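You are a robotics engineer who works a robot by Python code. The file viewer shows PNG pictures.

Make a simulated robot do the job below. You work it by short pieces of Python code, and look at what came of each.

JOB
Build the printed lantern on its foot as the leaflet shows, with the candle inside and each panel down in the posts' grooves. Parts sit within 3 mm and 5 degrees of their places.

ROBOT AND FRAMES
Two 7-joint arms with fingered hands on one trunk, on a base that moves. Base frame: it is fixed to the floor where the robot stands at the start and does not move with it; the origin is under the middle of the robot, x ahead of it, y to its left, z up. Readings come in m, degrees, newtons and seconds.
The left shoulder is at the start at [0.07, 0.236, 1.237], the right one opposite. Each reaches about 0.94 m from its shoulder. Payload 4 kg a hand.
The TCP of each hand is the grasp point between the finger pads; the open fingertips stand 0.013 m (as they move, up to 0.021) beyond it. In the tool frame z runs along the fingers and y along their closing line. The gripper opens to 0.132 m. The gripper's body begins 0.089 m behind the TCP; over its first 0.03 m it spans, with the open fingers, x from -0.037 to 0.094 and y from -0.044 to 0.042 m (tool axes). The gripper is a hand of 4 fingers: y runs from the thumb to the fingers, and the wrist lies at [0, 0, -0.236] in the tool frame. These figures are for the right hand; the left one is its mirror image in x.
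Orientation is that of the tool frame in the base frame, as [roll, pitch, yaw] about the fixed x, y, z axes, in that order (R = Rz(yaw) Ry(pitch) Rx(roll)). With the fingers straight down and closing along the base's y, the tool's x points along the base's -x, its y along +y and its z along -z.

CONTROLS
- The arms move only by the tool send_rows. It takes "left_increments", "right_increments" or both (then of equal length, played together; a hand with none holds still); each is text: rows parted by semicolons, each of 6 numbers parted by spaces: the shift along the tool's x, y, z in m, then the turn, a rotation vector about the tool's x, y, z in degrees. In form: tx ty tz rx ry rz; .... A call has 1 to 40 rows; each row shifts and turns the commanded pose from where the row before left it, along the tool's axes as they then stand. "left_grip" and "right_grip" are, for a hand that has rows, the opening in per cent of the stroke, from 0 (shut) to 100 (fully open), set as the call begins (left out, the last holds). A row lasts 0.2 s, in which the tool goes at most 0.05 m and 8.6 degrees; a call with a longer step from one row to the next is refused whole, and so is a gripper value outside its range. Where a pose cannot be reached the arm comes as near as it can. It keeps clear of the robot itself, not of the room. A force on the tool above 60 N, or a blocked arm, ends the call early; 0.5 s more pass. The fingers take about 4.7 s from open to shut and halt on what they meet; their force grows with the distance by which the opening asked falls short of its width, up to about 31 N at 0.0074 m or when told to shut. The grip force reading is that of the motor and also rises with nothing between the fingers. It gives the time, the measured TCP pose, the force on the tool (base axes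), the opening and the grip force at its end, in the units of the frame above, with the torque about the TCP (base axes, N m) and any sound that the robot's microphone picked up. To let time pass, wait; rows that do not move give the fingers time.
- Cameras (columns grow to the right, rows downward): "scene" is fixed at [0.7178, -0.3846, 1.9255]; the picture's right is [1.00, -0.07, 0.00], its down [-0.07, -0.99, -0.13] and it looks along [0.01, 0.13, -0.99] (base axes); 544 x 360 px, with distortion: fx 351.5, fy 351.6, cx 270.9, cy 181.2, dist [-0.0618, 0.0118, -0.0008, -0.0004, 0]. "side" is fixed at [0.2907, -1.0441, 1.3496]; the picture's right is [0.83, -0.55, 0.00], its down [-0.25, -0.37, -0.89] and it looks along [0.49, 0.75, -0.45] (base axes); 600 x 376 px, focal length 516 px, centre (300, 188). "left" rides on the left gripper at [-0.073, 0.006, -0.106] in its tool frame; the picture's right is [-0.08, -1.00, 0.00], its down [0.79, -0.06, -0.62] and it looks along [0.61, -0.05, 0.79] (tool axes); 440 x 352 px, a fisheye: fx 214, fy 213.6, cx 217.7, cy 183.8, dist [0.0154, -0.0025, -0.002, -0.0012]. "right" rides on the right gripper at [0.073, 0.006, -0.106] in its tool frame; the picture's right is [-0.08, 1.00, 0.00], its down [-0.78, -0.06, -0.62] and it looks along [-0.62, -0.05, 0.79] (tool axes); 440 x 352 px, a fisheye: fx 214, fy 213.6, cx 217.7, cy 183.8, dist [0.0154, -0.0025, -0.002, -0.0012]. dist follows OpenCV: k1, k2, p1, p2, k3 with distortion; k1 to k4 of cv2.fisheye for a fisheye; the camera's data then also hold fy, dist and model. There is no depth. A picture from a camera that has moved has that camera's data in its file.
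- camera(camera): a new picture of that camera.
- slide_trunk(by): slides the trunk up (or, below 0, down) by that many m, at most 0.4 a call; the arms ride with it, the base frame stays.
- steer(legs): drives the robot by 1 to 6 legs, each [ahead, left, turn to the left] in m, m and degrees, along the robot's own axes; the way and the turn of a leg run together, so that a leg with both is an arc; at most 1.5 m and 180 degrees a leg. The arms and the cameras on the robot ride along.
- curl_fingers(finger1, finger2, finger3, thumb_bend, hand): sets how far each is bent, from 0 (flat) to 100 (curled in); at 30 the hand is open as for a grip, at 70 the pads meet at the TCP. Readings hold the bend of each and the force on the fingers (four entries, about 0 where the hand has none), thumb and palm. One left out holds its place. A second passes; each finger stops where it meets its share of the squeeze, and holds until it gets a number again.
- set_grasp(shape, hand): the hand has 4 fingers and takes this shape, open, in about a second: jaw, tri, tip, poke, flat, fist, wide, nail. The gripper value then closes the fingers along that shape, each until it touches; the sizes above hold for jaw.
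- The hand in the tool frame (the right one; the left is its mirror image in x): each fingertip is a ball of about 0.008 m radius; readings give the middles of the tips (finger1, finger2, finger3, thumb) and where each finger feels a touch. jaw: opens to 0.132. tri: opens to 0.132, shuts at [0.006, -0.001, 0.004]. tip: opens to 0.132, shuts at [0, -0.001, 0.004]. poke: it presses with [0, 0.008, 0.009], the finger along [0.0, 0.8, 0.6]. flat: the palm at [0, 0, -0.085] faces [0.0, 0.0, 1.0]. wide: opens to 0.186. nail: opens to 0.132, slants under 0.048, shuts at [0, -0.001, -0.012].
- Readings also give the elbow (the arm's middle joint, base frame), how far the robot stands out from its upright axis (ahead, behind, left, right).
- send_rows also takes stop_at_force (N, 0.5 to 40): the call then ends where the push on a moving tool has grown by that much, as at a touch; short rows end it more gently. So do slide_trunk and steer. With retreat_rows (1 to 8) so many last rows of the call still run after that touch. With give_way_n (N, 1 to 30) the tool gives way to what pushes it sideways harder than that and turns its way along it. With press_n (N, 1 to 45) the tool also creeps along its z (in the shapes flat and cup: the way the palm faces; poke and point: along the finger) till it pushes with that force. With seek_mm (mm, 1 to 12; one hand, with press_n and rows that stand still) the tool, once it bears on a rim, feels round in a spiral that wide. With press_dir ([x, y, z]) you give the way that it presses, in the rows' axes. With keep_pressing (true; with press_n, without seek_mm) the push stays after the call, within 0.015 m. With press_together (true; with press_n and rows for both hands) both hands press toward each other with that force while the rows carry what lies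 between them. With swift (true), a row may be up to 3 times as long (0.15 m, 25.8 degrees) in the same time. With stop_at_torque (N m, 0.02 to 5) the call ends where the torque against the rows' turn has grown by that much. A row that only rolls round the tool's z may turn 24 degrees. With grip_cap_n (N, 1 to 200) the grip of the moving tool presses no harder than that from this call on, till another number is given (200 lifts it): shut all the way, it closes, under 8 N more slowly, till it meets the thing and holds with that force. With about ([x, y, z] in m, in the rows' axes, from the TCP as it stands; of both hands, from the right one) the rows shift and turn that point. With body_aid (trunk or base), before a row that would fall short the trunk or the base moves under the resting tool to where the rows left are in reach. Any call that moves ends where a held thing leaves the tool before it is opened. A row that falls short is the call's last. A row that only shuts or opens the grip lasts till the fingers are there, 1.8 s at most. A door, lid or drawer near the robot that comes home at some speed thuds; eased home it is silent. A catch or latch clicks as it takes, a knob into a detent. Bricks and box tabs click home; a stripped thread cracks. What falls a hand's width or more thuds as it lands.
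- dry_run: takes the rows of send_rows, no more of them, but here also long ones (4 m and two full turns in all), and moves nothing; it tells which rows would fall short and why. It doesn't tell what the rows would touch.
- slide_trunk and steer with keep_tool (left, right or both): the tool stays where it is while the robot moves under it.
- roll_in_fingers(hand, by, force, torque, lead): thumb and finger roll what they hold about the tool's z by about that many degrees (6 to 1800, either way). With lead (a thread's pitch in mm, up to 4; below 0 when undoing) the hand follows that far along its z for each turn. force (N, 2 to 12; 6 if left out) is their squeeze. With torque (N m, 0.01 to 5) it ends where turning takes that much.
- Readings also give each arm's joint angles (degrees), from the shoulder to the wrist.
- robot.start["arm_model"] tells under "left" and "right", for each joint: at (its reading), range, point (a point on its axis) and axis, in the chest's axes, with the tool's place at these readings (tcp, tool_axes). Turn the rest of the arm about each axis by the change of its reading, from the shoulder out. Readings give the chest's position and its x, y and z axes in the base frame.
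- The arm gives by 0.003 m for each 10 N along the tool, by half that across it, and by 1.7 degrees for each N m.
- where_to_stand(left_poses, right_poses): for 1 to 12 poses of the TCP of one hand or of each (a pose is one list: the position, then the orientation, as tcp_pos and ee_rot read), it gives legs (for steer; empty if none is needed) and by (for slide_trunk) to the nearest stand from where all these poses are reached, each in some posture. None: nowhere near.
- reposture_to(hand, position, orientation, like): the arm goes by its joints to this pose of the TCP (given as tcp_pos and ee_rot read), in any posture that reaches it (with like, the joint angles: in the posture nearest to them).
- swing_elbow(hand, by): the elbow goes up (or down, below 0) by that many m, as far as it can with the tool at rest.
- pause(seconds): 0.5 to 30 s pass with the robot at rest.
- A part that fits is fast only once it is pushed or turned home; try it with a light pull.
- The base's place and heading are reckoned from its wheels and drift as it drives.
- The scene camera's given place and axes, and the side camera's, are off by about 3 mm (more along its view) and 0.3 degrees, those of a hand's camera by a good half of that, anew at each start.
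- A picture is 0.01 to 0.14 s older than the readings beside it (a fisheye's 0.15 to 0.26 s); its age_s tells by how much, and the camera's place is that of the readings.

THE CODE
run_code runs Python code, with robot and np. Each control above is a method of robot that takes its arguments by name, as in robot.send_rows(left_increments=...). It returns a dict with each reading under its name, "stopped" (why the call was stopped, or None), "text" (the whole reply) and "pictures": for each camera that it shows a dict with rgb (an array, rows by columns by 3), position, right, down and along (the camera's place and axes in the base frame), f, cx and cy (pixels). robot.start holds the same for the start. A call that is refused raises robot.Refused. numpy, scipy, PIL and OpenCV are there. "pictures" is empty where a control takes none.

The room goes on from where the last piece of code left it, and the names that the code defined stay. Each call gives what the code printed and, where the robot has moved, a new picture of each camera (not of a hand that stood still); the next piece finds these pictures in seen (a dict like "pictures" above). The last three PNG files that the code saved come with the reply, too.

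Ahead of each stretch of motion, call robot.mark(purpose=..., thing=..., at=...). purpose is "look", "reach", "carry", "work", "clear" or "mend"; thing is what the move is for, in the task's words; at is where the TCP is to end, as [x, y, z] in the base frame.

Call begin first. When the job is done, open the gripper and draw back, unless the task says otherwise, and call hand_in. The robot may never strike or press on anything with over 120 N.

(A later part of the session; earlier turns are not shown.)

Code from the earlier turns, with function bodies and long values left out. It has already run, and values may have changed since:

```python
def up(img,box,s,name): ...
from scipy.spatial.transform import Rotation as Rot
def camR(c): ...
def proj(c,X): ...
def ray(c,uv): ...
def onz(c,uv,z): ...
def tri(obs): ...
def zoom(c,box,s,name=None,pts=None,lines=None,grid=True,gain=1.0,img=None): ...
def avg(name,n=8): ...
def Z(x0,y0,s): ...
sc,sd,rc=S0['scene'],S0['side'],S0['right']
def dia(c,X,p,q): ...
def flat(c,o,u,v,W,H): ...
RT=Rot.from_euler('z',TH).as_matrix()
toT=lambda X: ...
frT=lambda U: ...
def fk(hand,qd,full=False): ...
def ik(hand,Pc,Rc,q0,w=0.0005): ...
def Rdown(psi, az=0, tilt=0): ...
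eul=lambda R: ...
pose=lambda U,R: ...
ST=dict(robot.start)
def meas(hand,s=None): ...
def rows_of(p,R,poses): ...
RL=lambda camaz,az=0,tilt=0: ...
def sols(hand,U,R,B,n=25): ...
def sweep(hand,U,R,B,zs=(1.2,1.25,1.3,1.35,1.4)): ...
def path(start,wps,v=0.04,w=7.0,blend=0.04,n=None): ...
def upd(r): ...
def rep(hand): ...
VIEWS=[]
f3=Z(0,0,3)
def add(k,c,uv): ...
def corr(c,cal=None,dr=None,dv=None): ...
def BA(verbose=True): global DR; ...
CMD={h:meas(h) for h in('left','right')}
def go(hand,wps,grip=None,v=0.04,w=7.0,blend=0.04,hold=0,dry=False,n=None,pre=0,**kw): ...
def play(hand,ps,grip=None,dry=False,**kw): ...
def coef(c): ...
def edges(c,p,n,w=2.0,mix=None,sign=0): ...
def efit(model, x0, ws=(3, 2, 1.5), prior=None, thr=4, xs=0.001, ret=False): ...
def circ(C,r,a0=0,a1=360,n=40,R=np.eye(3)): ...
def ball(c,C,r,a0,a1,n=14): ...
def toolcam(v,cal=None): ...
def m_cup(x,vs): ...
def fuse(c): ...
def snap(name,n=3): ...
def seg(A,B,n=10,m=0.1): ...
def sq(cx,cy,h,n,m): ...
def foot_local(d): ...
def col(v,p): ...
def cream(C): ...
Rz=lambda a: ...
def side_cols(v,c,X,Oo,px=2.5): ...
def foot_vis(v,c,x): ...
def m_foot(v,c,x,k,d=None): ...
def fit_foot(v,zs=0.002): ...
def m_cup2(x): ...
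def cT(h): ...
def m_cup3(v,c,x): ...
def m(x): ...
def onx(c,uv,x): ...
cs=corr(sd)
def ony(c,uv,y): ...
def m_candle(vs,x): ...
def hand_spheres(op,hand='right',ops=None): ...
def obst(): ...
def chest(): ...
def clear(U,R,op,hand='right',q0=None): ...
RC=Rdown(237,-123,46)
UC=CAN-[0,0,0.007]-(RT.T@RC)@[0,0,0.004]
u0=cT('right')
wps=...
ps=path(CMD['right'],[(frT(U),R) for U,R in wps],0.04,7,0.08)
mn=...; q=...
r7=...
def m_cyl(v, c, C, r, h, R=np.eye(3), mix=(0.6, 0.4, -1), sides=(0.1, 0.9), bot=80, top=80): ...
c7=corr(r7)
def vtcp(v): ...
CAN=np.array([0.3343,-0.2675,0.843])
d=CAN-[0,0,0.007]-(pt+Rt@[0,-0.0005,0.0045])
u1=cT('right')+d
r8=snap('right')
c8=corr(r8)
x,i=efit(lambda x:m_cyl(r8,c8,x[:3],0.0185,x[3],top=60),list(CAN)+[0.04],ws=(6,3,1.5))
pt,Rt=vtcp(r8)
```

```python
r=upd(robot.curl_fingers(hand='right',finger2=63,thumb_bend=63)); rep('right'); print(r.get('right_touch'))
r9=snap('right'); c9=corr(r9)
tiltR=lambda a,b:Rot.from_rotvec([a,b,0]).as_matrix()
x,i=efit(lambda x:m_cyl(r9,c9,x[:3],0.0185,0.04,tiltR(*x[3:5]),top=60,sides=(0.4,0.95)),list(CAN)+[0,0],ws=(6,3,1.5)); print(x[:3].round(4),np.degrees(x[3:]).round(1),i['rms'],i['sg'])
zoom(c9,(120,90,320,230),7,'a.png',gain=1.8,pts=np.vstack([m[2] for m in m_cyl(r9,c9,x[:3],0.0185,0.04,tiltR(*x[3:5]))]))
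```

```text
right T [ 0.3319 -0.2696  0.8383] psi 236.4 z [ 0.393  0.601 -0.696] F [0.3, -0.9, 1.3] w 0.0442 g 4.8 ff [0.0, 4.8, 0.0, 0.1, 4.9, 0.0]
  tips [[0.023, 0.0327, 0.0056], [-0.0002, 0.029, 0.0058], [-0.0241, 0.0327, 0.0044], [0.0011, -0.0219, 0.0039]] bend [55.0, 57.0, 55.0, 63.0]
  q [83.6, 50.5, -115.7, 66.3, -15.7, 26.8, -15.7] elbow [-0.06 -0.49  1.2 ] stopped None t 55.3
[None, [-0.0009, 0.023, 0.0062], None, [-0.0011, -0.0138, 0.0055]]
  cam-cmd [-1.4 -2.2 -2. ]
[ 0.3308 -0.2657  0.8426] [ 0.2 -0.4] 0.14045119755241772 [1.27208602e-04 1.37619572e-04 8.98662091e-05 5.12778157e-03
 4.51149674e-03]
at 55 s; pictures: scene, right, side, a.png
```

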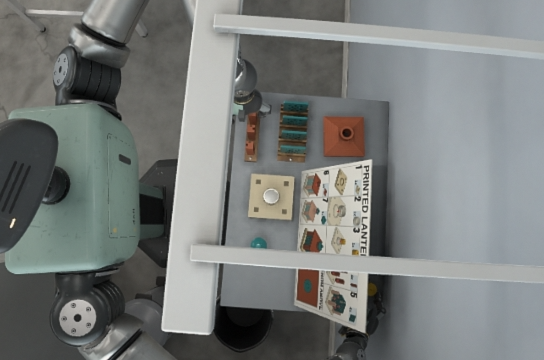

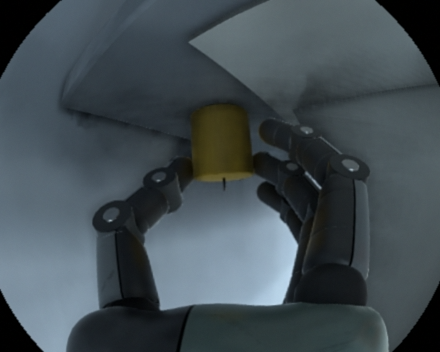

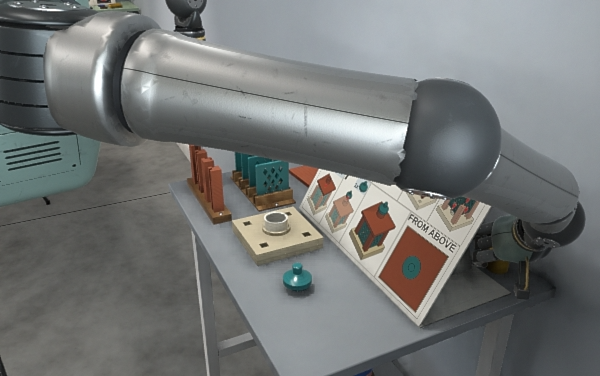

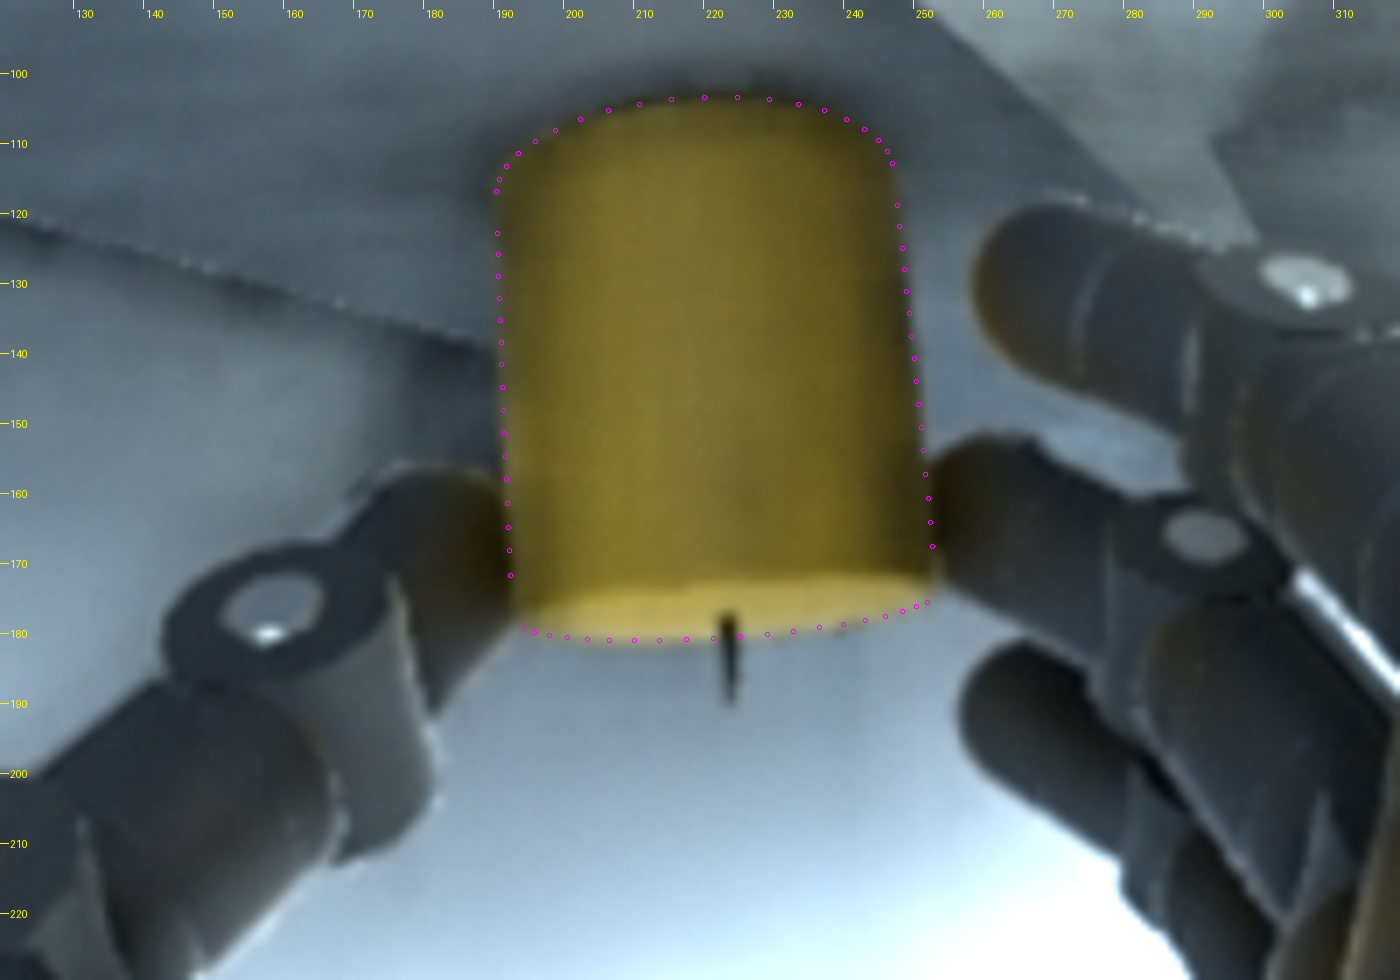

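```python
u1=cT('right')
robot.mark(purpose='carry',thing='candle',at=[float(x) for x in frT([0.0122,-0.005,0.865])])
wps=[(u1+[-0.003,-0.006,0.012],RC),([0.304,-0.33,0.865],RC),([0.24,-0.43,0.885],RC),([0.06,-0.43,0.905],RC),([0.035,-0.25,0.915],RC),([0.0122,-0.02,0.915],RC),([0.0122,-0.005,0.896],RC)]
ps=path(CMD['right'],[(frT(U),R) for U,R in wps],0.032,7,0.07)
q=np.array(ST['right_joint angles']); oo=[]
for p,R in ps:
    o=clear(toT(p),R,0.05,q0=q); q=o['q']; oo.append((o['wall'],o['leaf'],o['strut'],o['arm'],int(q[3])))
print(oo)
assert min(min(o[:4]) for o in oo)>=6
r=play('right',ps)
r10=snap('right'); s10=snap('side'); l10=snap('left')
zoom(r10,(100,40,340,230),6,'a.png',gain=1.2); zoom(s10,(230,160,330,260),10,'b.png',gain=1.3); zoom(l10,(205,170,305,290),8,'c.png')
```

```text
[(9, 27, 10, 37, 66), (18, 33, 19, 54, 68), (31, 38, 33, 83, 70), (46, 45, 54, 113, 72), (63, 39, 79, 143, 74), (81, 46, 105, 172, 76), (106, 53, 124, 199, 80), (135, 56, 135, 220, 85), (167, 55, 138, 237, 91), (198, 64, 142, 253, 97), (230, 81, 151, 270, 102), (259, 97, 155, 281, 109), (280, 90, 150, 280, 115), (290, 77, 138, 270, 121), (294, 69, 117, 258, 125), (298, 72, 97, 249, 129), (302, 76, 84, 242, 132), (306, 80, 81, 239, 135), (310, 83, 88, 239, 137), (313, 86, 103, 241, 138), (316, 89, 119, 244, 139), (319, 91, 136, 246, 140), (322, 94, 158, 249, 139), (326, 97, 182, 252, 138), (328, 98, 203, 253, 137), (328, 92, 210, 247, 135), (328, 90, 212, 245, 134)]
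right T [ 0.0102 -0.0035  0.894 ] psi 236.5 z [ 0.393  0.601 -0.696] F [-0.7, -0.6, -0.7] w 0.0415 g 5.3 ff [0.0, 5.9, 0.0, 0.0, 5.9, 0.1]
  tips [[0.023, 0.0327, 0.0056], [-0.0001, 0.0322, 0.0074], [-0.0241, 0.0327, 0.0044], [0.0009, -0.0181, 0.0021]] bend [55.0, 55.0, 55.0, 63.0]
  q [86.7, 45.1, -116.5, 134.8, -20.6, -41.8, 10.0] elbow [-0.03 -0.47  1.21] stopped None t 61.7
  extra {'right_touch': [None, [-0.0003, 0.0256, 0.0065], None, [0.0, -0.0106, 0.0038]]}
  meas-cmd [-2.   1.5 -2. ] rot [-0.01  0.17 -0.36]
  cam-cmd [-2.2  1.8 -1. ]
  cam-cmd [-1.4  0.1  1.8]
at 62 s; pictures: scene, right, side, a.png, b.png, c.png
```

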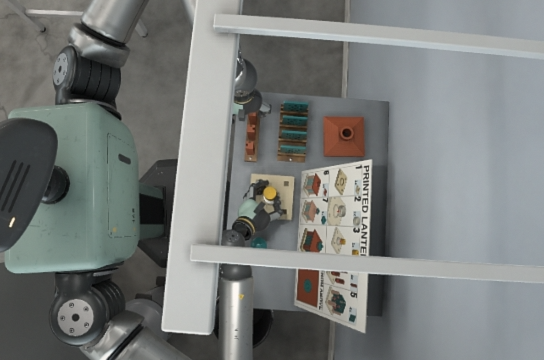

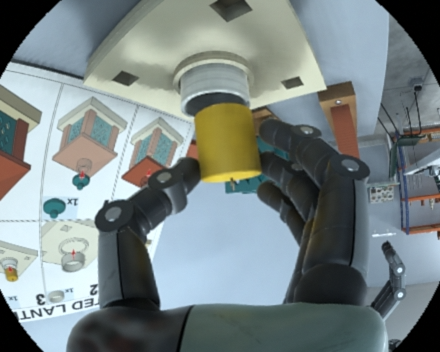

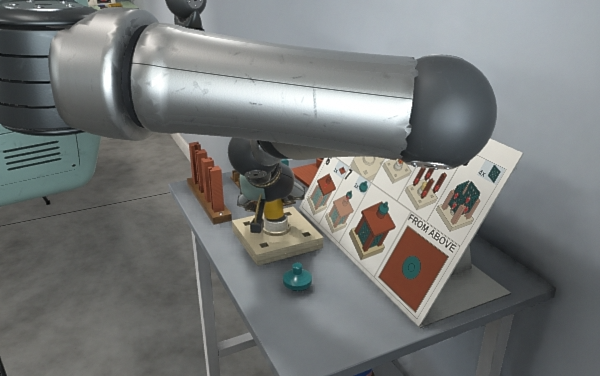

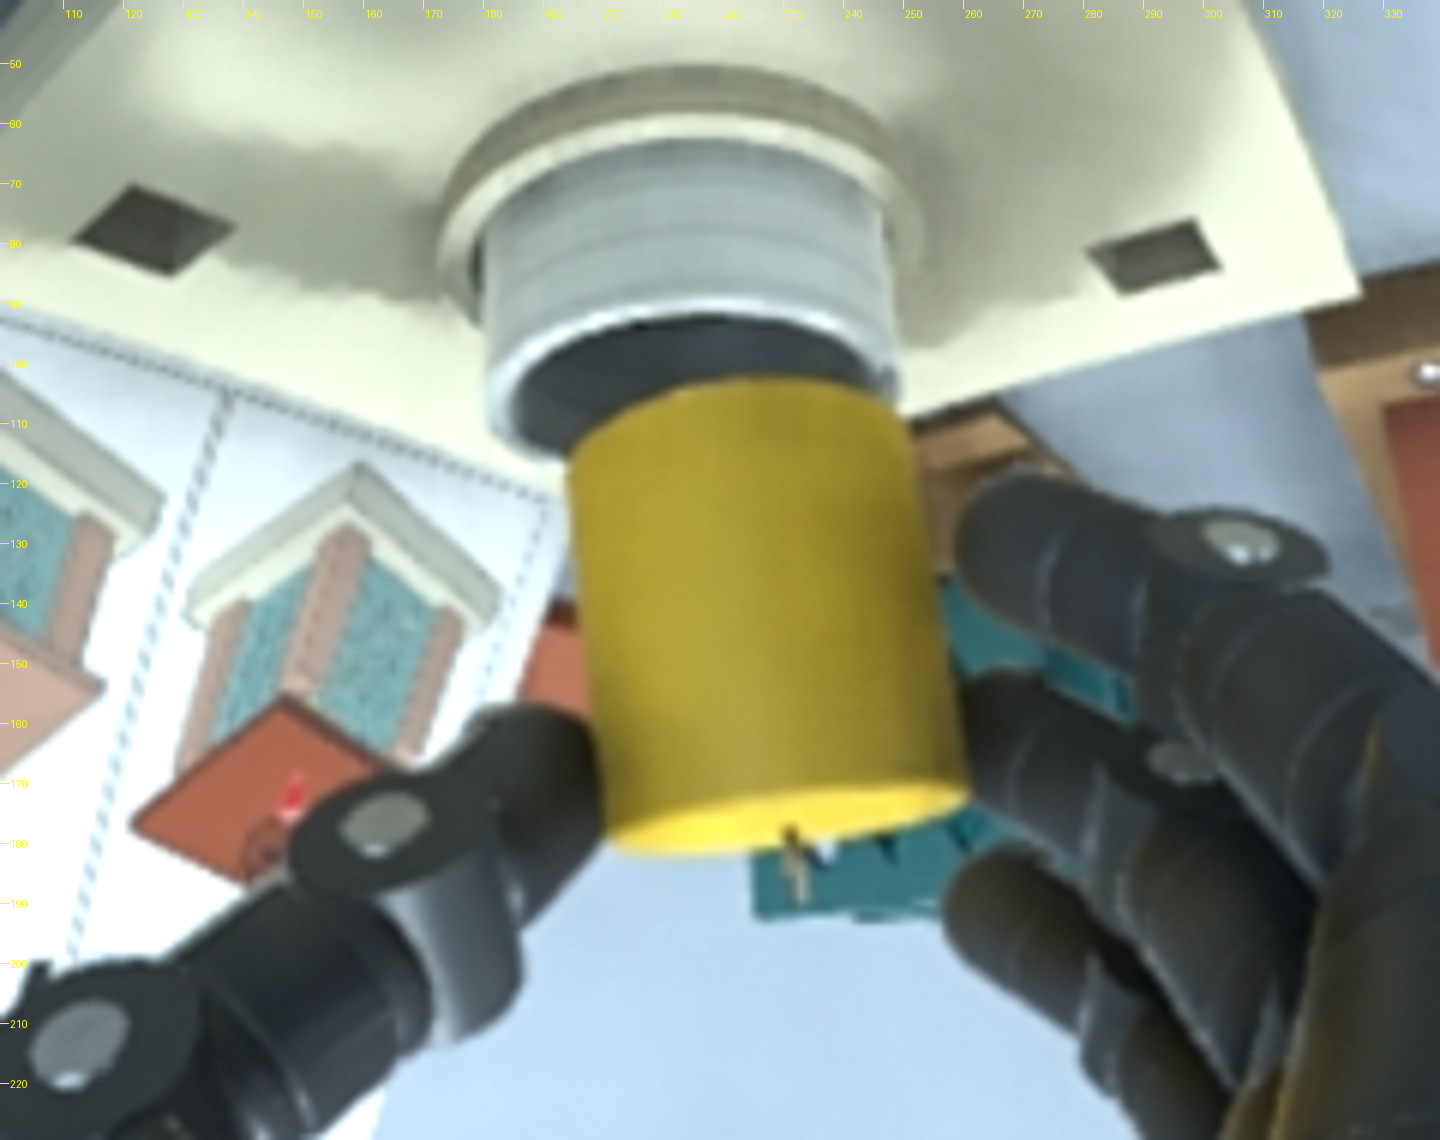

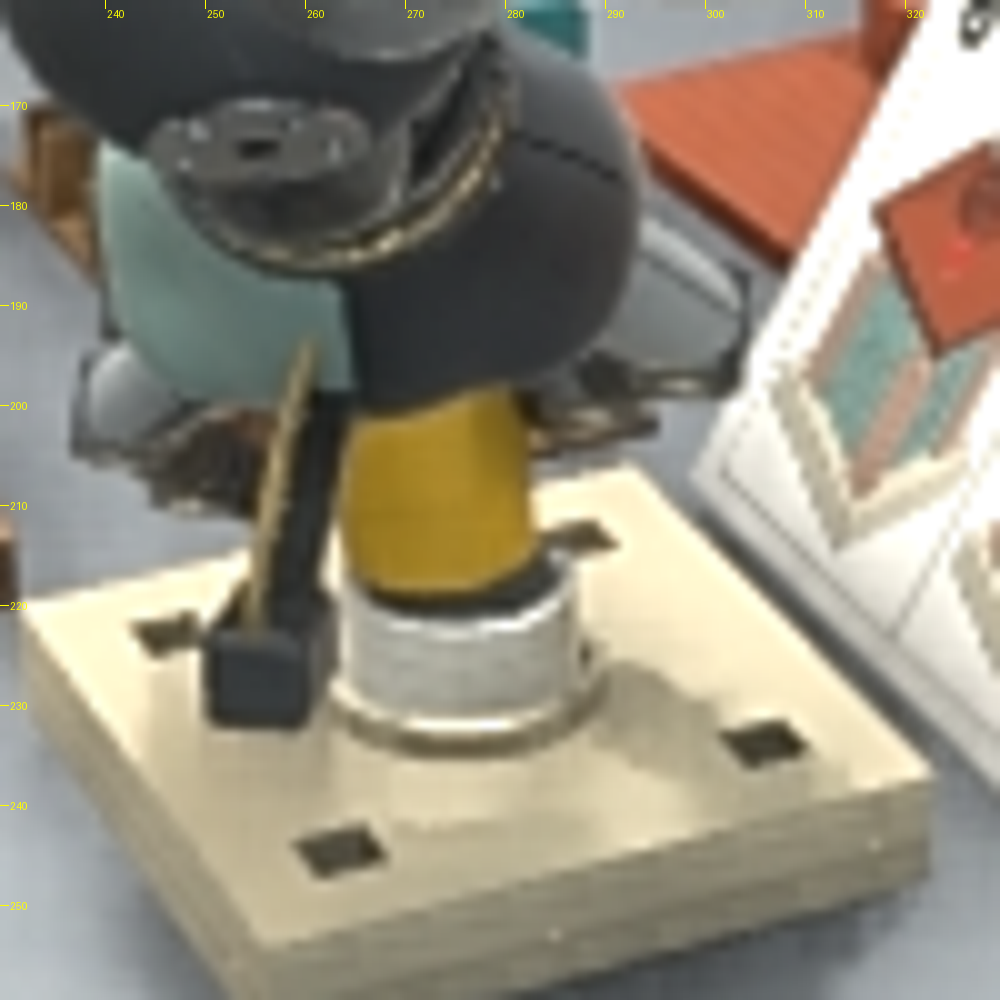

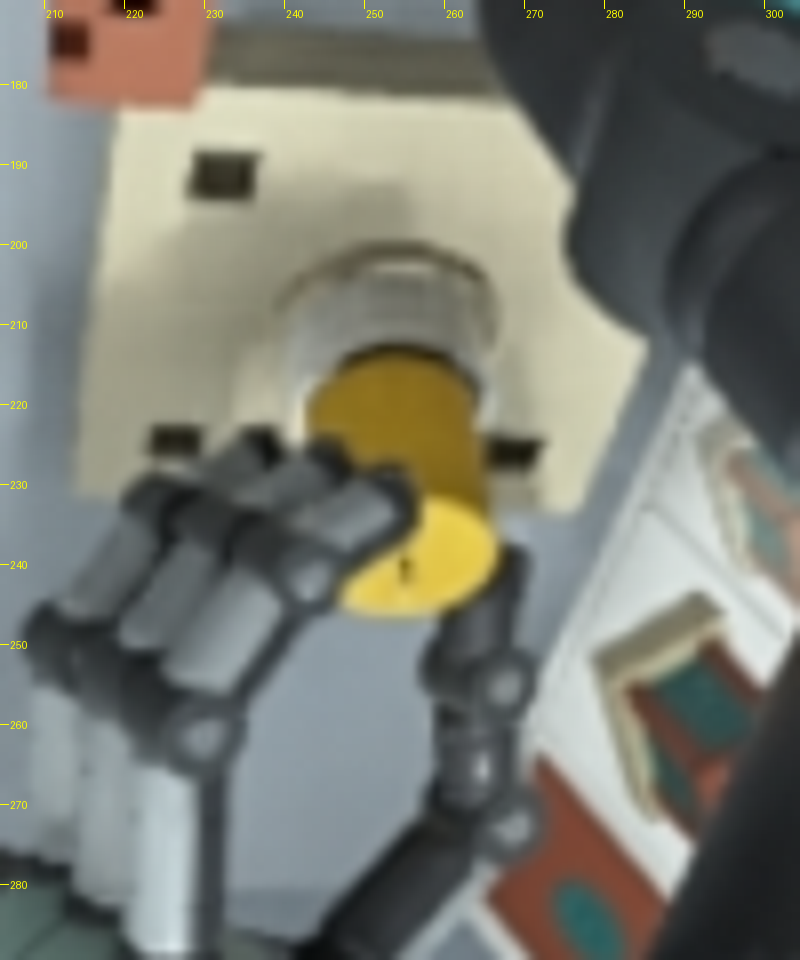

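```python
r=upd(robot.curl_fingers(hand='right',finger1=50)); rep('right')
FOOT=np.array([0.011,-0.0015,0.825,np.radians(-0.2)])
def footcam(v):
    # this view's camera in the foot's frame (origin: middle of the foot's top)
    x=fit_foot(v); c=corr(v); R=Rz(x[3]); d=dict(c); d['position']=R.T@(c['position']-x[:3]); d['right'],d['down'],d['along']=camR(c)@R; v['fc']=d; return d
def yellow(C): return (C[:,0]-C[:,2]>45)&(C[:,1]-C[:,2]>35)&(C[:,2]<0.55*C[:,0])
def masks(M,test,px=2.5):
    ks=[]
    for v,c,X,T,o in M:
        ci,co=side_cols(v,c,X,np.broadcast_to(o['out'],X.shape),px); ks.append(test(ci)&~test(co))
    return ks
def masked(M,ks): return [(v,c,X[k],T[k],dict(o,out=np.broadcast_to(o['out'],X.shape)[k])) for (v,c,X,T,o),k in zip(M,ks) if k.any()]
def meas_candle(x0):
    vr,vl,vs_=snap('right'),snap('left'),snap('side')
    for v in(vr,vl,vs_): footcam(v)
    def M(x,vs):
        R=tiltR(*x[3:5]); top=x[:3]+0.04*R[:,2]; return sum([m_cyl(v,v['fc'],top,0.0185,0.04,R,sides=(0.3,0.95)) for v in vs],[])
    x,i=efit(lambda x:M(x,[vr]),x0,ws=(7,4,2,1.5)); print('right only',(x[:3]*1e3).round(1),np.degrees(x[3:]).round(1),i['rms'])
    ks=masks(M(x,[vr,vl,vs_]),yellow)
    x,i=efit(lambda x:masked(M(x,[vr,vl,vs_]),ks),x,ws=(2,1.5)); print('all',(x[:3]*1e3).round(1),np.degrees(x[3:]).round(1),i['rms'],(i['sg']*1e3).round(2))
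    def MC(y):
        out=[]
        for v in(vr,vl,vs_):
            c=v['fc']; az=np.degrees(np.arctan2(c['position'][1],c['position'][0])); X,T,d=circ(y[:3],y[3],az-60,az+(110 if v is vr else 60),30); out.append((v,c,X,T,dict(out=d,mix=[0,0,1],sign=1,wt=1 if v is vr else 0.5)))
        return out
    y,i=efit(MC,[0,0,0.025,0.0195],ws=(3,2,1.5),prior=lambda y:[(y[3]-0.0195)/2e-4]); print('cup',(y*1e3).round(1),i['rms'],(i['sg']*1e3).round(2))
    for v,box,s,nm in((vr,(150,40,300,200),7,'a.png'),(vl,(225,190,285,260),12,'b.png')):
        zoom(v['fc'],box,s,nm,pts=np.vstack([m[2] for m in M(x,[v])+[m for m in MC(y) if m[0] is v]]))
    return x,y,vr
xk,yk,vr=meas_candle([-0.004,0.002,0.032,0,0])
```

```text
right T [ 0.0102 -0.0036  0.8939] psi 236.5 z [ 0.393  0.601 -0.696] F [0.8, -0.1, 0.3] w 0.0542 g 3.2 ff [0.0, 3.4, 0.1, 0.0, 3.4, 0.1]
  tips [[0.0232, 0.0411, 0.0051], [0.001, 0.0271, 0.0056], [-0.0241, 0.0327, 0.0044], [0.0009, -0.0241, 0.0051]] bend [50.0, 59.0, 55.0, 62.0]
  q [86.6, 45.1, -116.5, 134.8, -20.6, -41.7, 10.0] elbow [-0.03 -0.47  1.21] stopped None t 62.6
  cam-cmd [-2.2  1.7 -1.1]
  cam-cmd [-1.4  0.1  1.8]
foot [ 1.070e-02 -1.000e-04  8.259e-01] yaw -0.11 rms 0.23 122 [0.04 0.07 0.06 0.81]
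foot [ 0.0092 -0.0024  0.8251] yaw -0.05 rms 0.40 108 [0.17 0.44 0.49 2.49]
foot [ 0.011  -0.0031  0.8234] yaw -0.30 rms 0.16 148 [0.45 1.02 0.68 1.84]
right only [ 0.1 -0.1 31.5] [1.7 0.7] 0.13873299189314522
all [ 1.2  1.6 31. ] [ 3.1 -0.2] 0.5401431998870979 [0.11 0.19 0.06 5.77 4.66]
cup [-0.  -0.2 26.  20.3] 0.16671121595408145 [0.18 0.21 0.17 0.12]
at 63 s; pictures: scene, right, side, a.png, b.png
```

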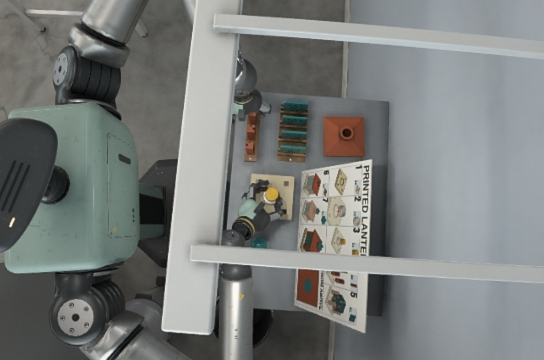

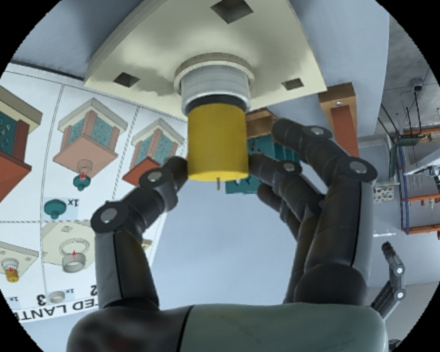

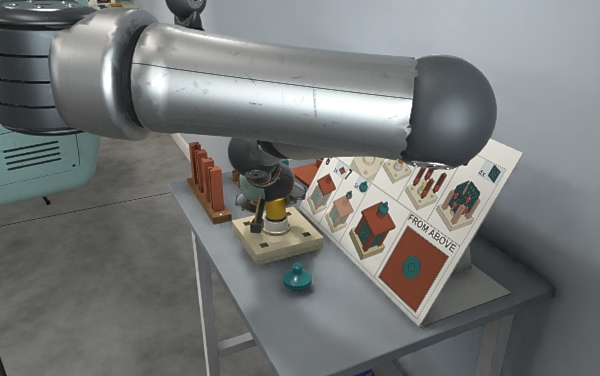

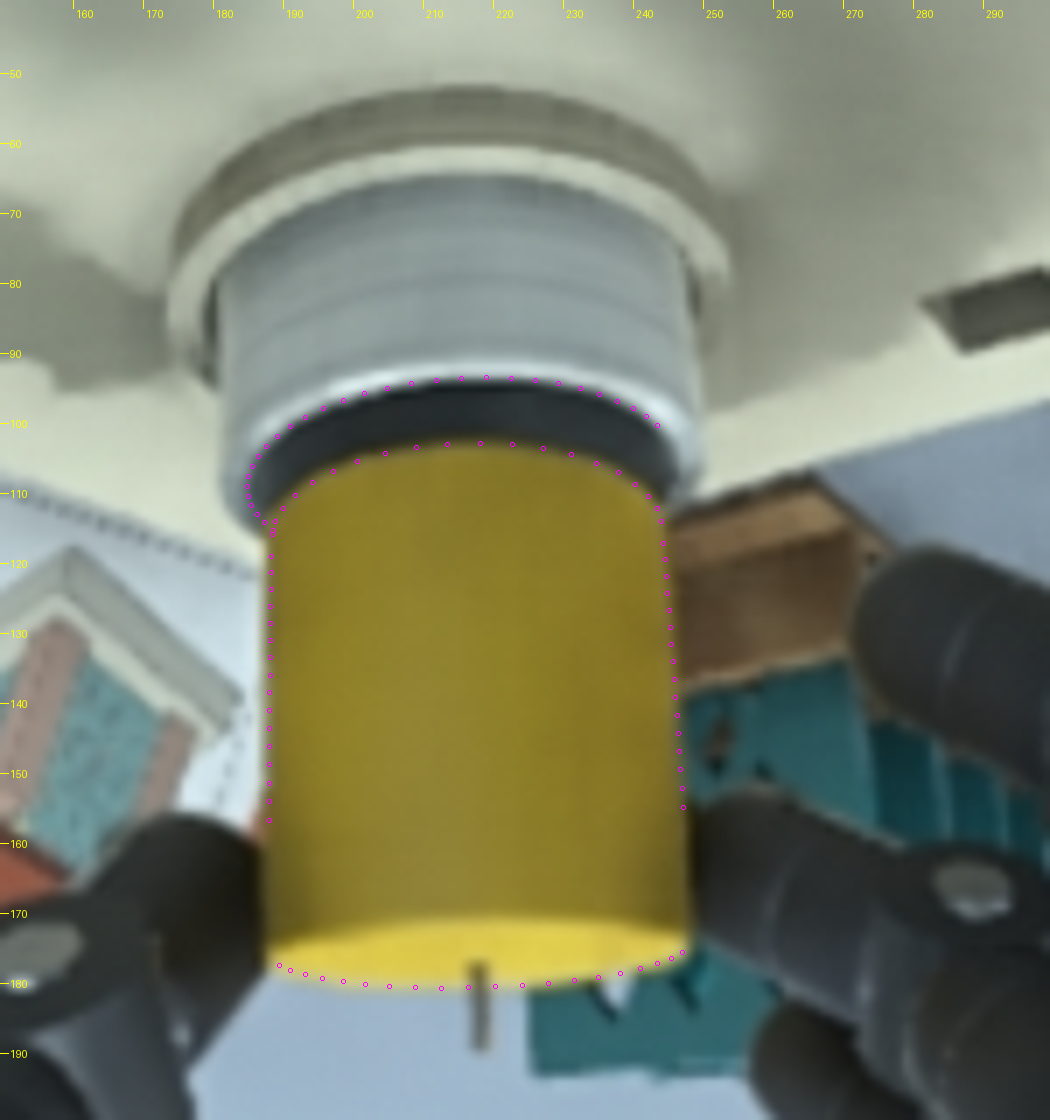

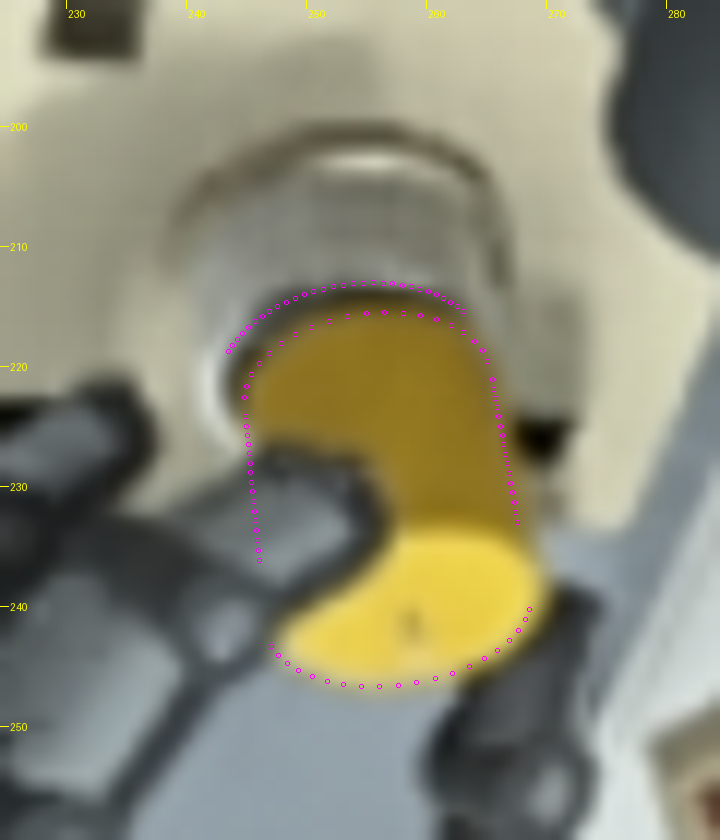

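```python
vr,vl,vs_=VIEWS[-3:]; vc=snap('scene'); footcam(vc)
def M(x,vs):
    R=tiltR(*x[3:5]); top=x[:3]+x[6]*R[:,2]; out=[]
    for v in vs:
        if v['name']=='scene':
            X,T,d=circ(top,x[5]); out.append((v,v['fc'],X,T,dict(out=d,mix=(.6,.4,-1),sign=-1)))
        else: out+=m_cyl(v,v['fc'],top,x[5],x[6],R,sides=(0.3,0.95))
    return out
x0=list(xk)+[0.0185,0.04]
for vs in([vr,vl],[vr,vc],[vr,vs_],[vr,vl,vc,vs_]):
    ks=masks(M(np.array(x0),vs),yellow); x,i=efit(lambda x:masked(M(x,vs),ks),x0,ws=(2,1.5)); print([v['name'] for v in vs],(x[[0,1,2,5,6]]*1e3).round(1),np.degrees(x[3:5]).round(1),round(i['rms'],2),(i['sg']*1e3).round(2))
zoom(vc['fc'],(240,165,305,230),14,'a.png',pts=np.vstack([m[2] for m in M(x,[vc])+m_foot(vc,None,np.zeros(4),vc['fk'])]))
zoom(vl['fc'],(205,170,295,255),11,'b.png',pts=np.vstack([m[2] for m in M(x,[vl])+m_foot(vl,None,np.zeros(4),vl['fk'])]))
```

```text
foot [ 0.0111 -0.0032  0.8254] yaw 0.02 rms 0.17 130 [0.16 0.21 1.49 2.52]
['right', 'left'] [ 1.5  1.8 30.4 18.8 40.8] [1.5 0.9] 0.16 [0.11 0.14 0.09 6.5  4.9  0.04 0.15]
['right', 'scene'] [ 1.5  1.7 30.5 18.8 40.7] [1.4 0.4] 0.21 [0.26 0.37 0.14 7.76 5.78 0.06 0.14]
['right', 'side'] [-1.8 -2.9 33.2 18.  38.8] [1.9 0.3] 0.16 [0.29 0.42 0.25 7.68 5.87 0.07 0.23]
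['right', 'left', 'scene', 'side'] [ 1.4  1.7 30.5 18.8 40.8] [1.1 0.5] 0.31 [0.1  0.15 0.09 5.69 4.31 0.04 0.13]
at 63 s; pictures: a.png, b.png
```

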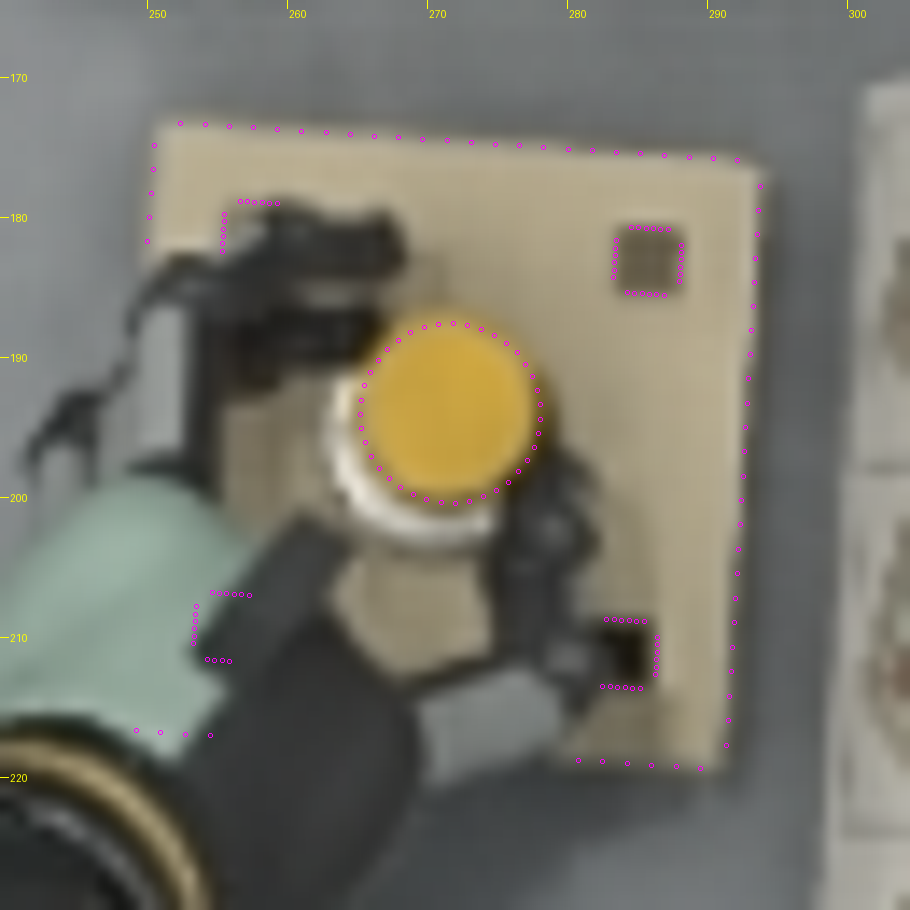

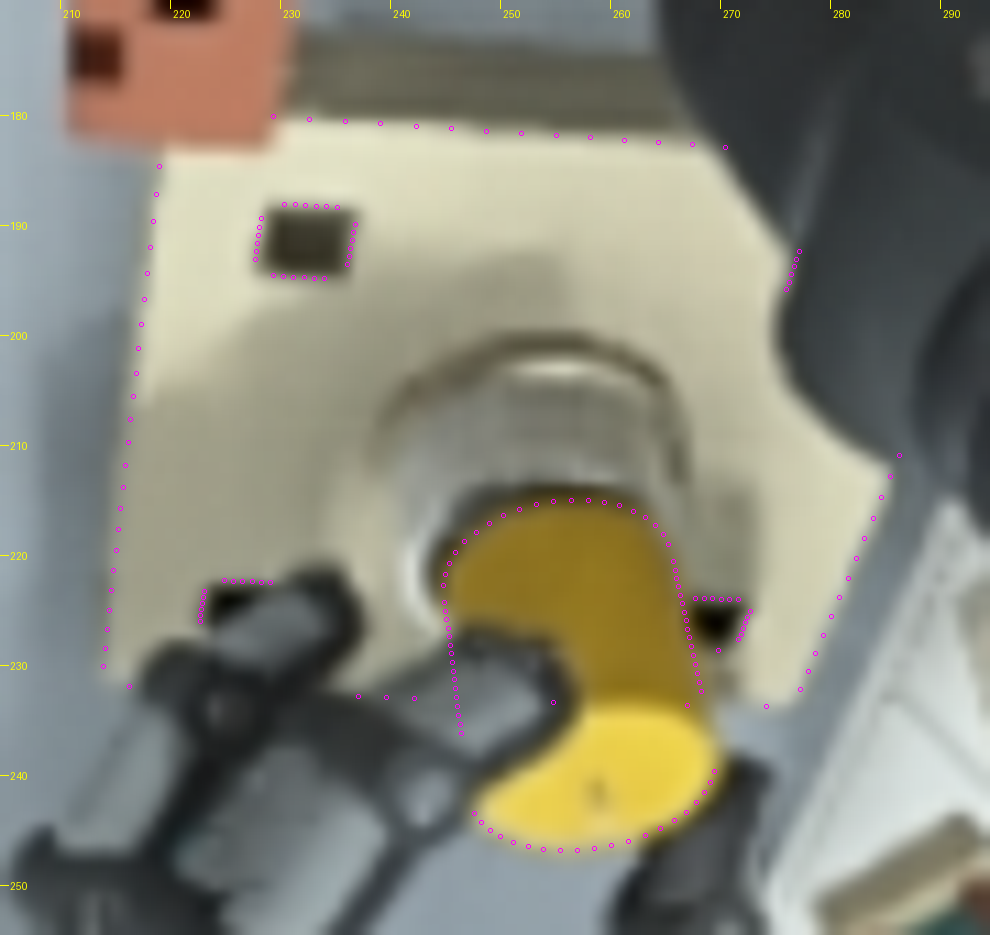

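```python
u0=cT('right'); u1=u0+[-0.0014,-0.0020,-0.002]
ps=[(frT(u0+[-0.0009,-0.0013,-0.0005]),RC),(frT(u1+[0,0,0.0005]),RC)]+[(frT(u1-[0,0,z]),RC) for z in (0.001,0.003,0.006,0.010,0.014,0.018,0.021,0.0235,0.0255,0.027)]
r=play('right',ps,stop_at_force=2)
r11=snap('right'); l11=snap('left'); zoom(r11,(120,50,320,220),6,'a.png',gain=1.2); zoom(l11,(205,170,295,255),9,'b.png')
```

```text
right T [ 0.0096 -0.0068  0.8917] psi 236.5 z [ 0.392  0.602 -0.696] F [0.3, -0.4, 0.6] w 0.0487 g 5.8 ff [0.0, 6.0, 0.0, 0.1, 6.3, 0.0]
  tips [[0.0232, 0.0411, 0.0051], [-0.0003, 0.0318, 0.007], [-0.0241, 0.0327, 0.0044], [-0.0005, -0.0199, 0.0028]] bend [50.0, 55.0, 55.0, 64.0]
  q [86.0, 45.7, -116.7, 134.8, -19.7, -41.7, 8.6] elbow [-0.04 -0.47  1.2 ] stopped stopped in row 5 (right hand): the force on the tool changed by as much as was asked; the commanded pose now lies on the row's line, as far along as the tool got t 64.1
  extra {'right_touch': [None, [0.0008, 0.0267, 0.006], None, [-0.0002, -0.0108, 0.0034]], 'stopped in row 5 (right hand)': "the force on the tool changed by as much as was asked; the commanded pose now lies on the row's line, as far along as the tool got"}
  meas-cmd [-1.2  0.2 24.7] rot [ 0.03  0.23 -0.28]
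  CMD reset
  cam-cmd [ 0.3 -0.5  0.5]
  cam-cmd [-1.4 -0.   1.7]
at 64 s; pictures: scene, right, side, a.png, b.png
```

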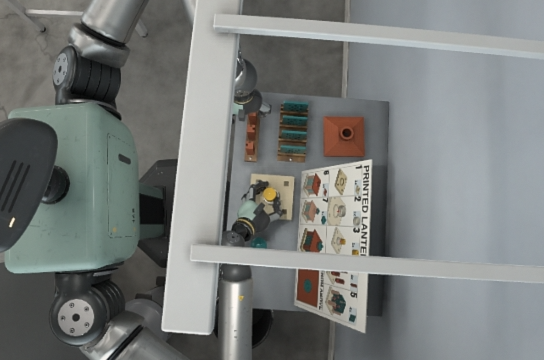

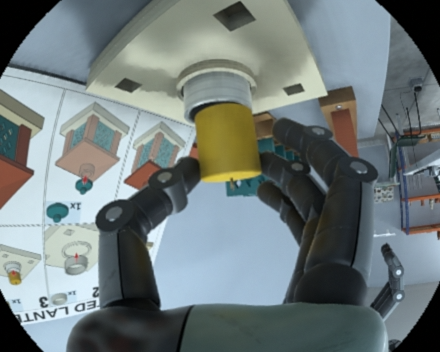

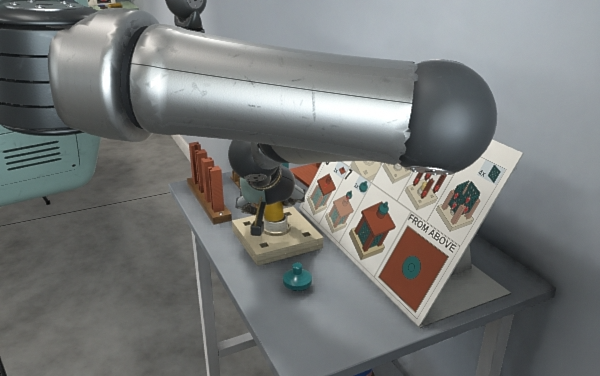

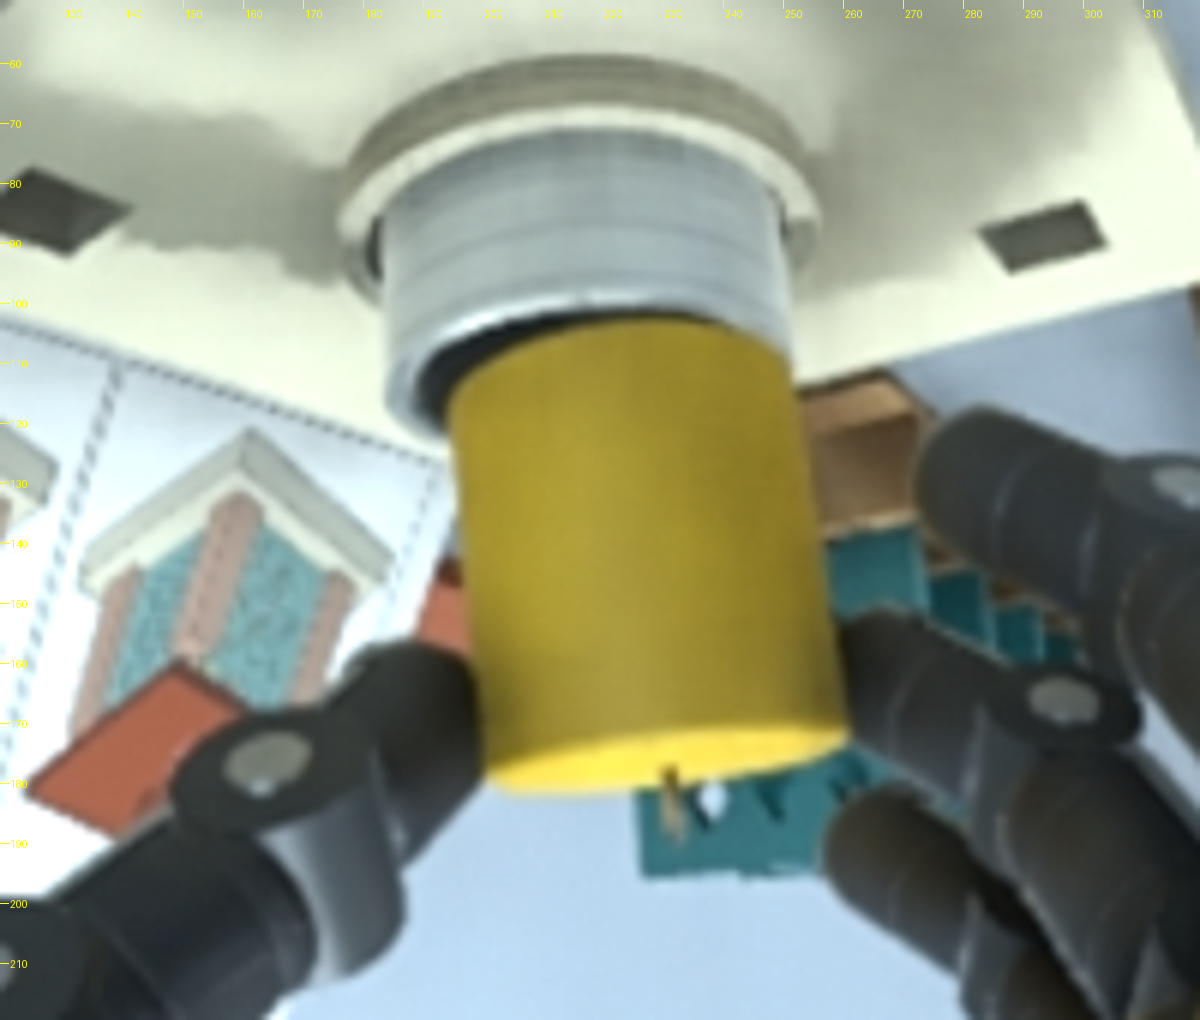

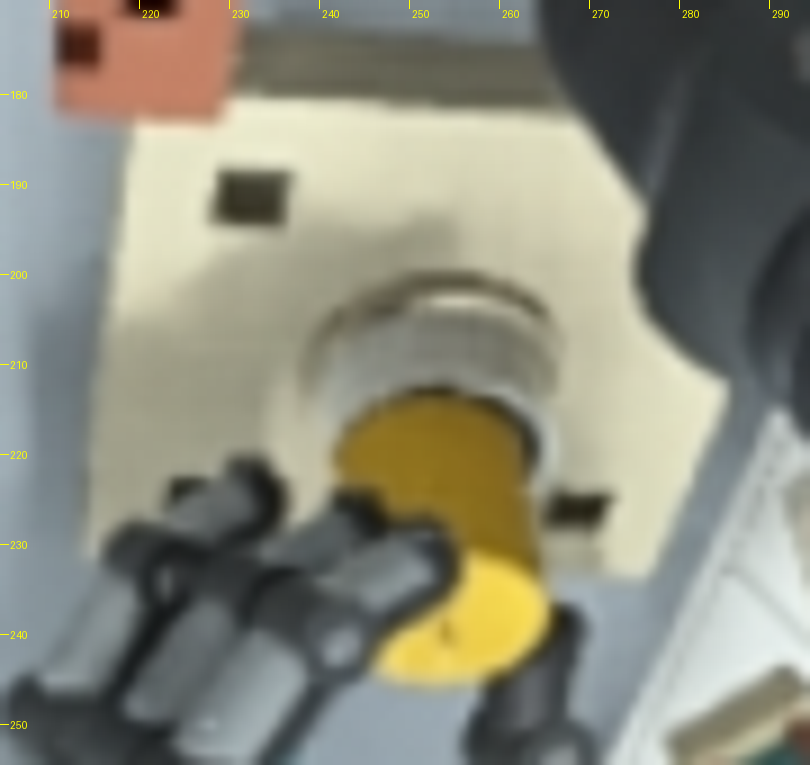

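```python
def meas_candle(x0):
    vr,vl,vc=snap('right'),snap('left'),snap('scene')
    for v in(vr,vl,vc): footcam(v)
    x,i=efit(lambda x:M(x,[vr]),list(x0)+[0.0188,0.0408],ws=(7,4,2,1.5),prior=lambda x:[(x[5]-0.0188)/1e-5]); print('right only',(x[[0,1,2,5,6]]*1e3).round(1),np.degrees(x[3:5]).round(1),round(i['rms'],2))
    vs=[vr,vl,vc]; ks=masks(M(x,vs),yellow); x,i=efit(lambda x:masked(M(x,vs),ks),x,ws=(2,1.5)); print('all',(x[[0,1,2,5,6]]*1e3).round(1),np.degrees(x[3:5]).round(1),round(i['rms'],2))
    zoom(vr['fc'],(150,40,300,200),7,'a.png',pts=np.vstack([m[2] for m in M(x,[vr])]),lines=[circ(yk[:3],yk[3])[0]])
    return x
xk=meas_candle([-0.003,0.002,0.027,0,0])
```

```text
cam-cmd [ 0.3 -0.5  0.5]
  cam-cmd [-1.4 -0.   1.7]
foot [ 0.011  -0.0011  0.827 ] yaw -0.07 rms 0.22 134 [0.04 0.07 0.06 0.71]
foot [ 0.0091 -0.0023  0.8251] yaw -0.08 rms 0.36 112 [0.16 0.43 0.46 2.27]
foot [ 0.0112 -0.003   0.8243] yaw -0.02 rms 0.16 130 [0.16 0.21 1.5  2.61]
right only [-3.9  0.7 28.  18.8 40.4] [-1.  -2.7] 0.2
all [-3.8  0.7 27.9 18.8 40.5] [-1.1 -2.8] 0.2
at 64 s; pictures: a.png
```

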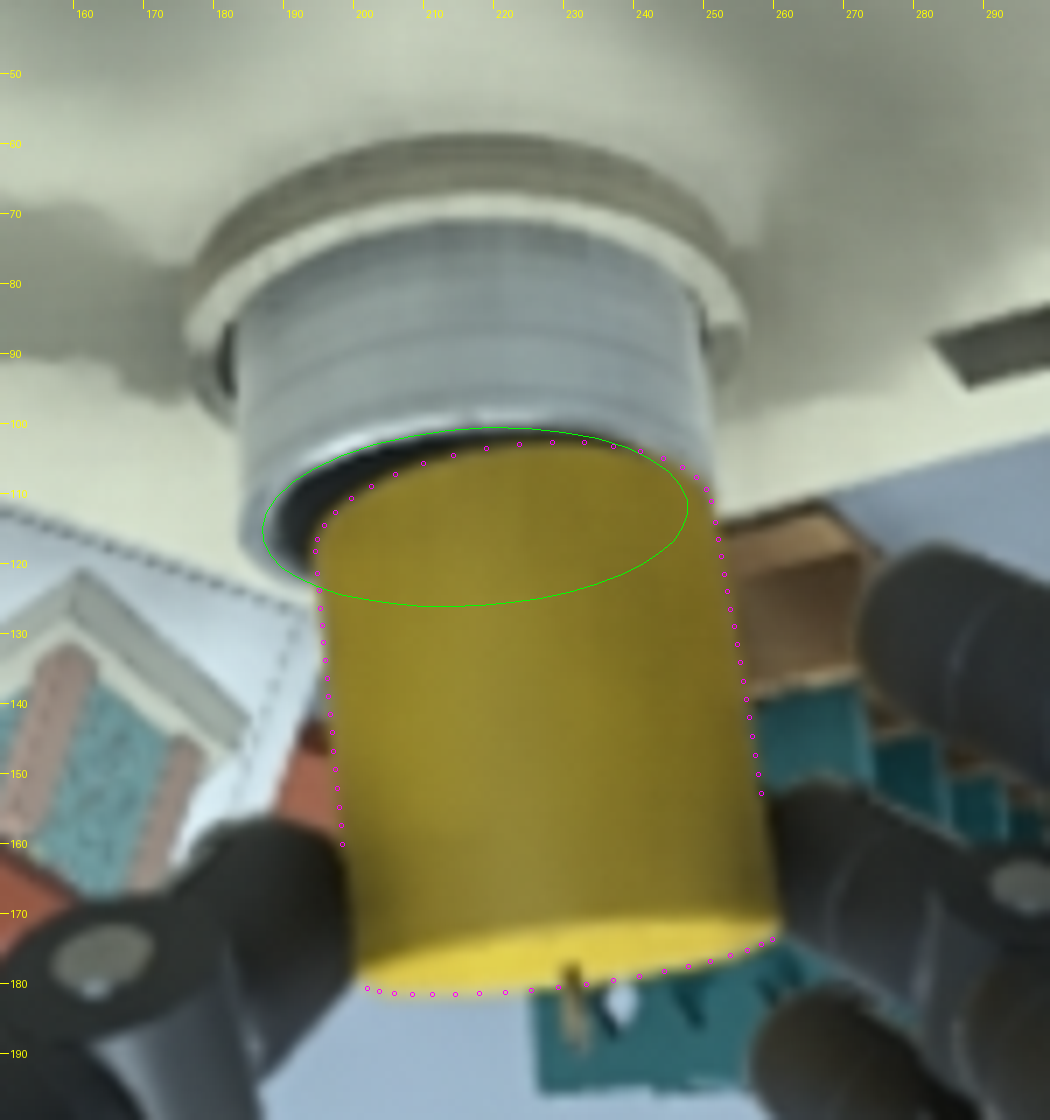

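```python
def about(hand,Pt,shift,rv):
    u,R=cT(hand),CMD[hand][1]; D=Rot.from_rotvec(rv).as_matrix()
    return Pt+D@(u-Pt)+shift, RT@D@RT.T@R
vr=VIEWS[-3]; Pb=vr['foot'][:3]+xk[:3]
u1,R1=about('right',Pb,np.array([0.0037,-0.0009,0.0003]),[-xk[3],-xk[4],0])
ps=path(CMD['right'],[(frT(u1),R1)],n=4)+[(frT(u1-[0,0,z]),R1) for z in (0.0005,0.002,0.004,0.007,0.011,0.015,0.019,0.022,0.024,0.0255,0.027)]
r=play('right',ps,stop_at_force=2)
r11=snap('right'); l11=snap('left'); zoom(r11,(120,50,320,220),6,'a.png',gain=1.2); zoom(l11,(205,170,295,255),9,'b.png')
```

```text
right T [ 0.0147 -0.0088  0.869 ] psi 233.8 z [ 0.36   0.613 -0.703] F [0.3, -1.0, 0.7] w 0.0484 g 6.4 ff [0.0, 6.0, 0.0, 0.1, 6.2, 0.0]
  tips [[0.0232, 0.0411, 0.0051], [-0.0003, 0.0318, 0.007], [-0.0241, 0.0327, 0.0044], [0.0004, -0.0178, 0.0031]] bend [50.0, 55.0, 55.0, 64.0]
  q [82.8, 46.7, -116.9, 131.2, -16.2, -37.6, 5.1] elbow [-0.04 -0.48  1.19] stopped stopped in row 14 (right hand): the force on the tool changed by as much as was asked; the commanded pose now lies on the row's line, as far along as the tool got t 67.4
  extra {'right_touch': [None, [0.0, 0.0263, 0.0055], None, [-0.0004, -0.0114, 0.0039]], 'stopped in row 14 (right hand)': "the force on the tool changed by as much as was asked; the commanded pose now lies on the row's line, as far along as the tool got"}
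  meas-cmd [-0.4 -0.4  4.3] rot [-0.13 -0.   -0.27]
  CMD reset
  cam-cmd [ 0.8 -0.4  0.6]
  cam-cmd [-1.4 -0.   1.7]
at 67 s; pictures: scene, right, side, a.png, b.png
```

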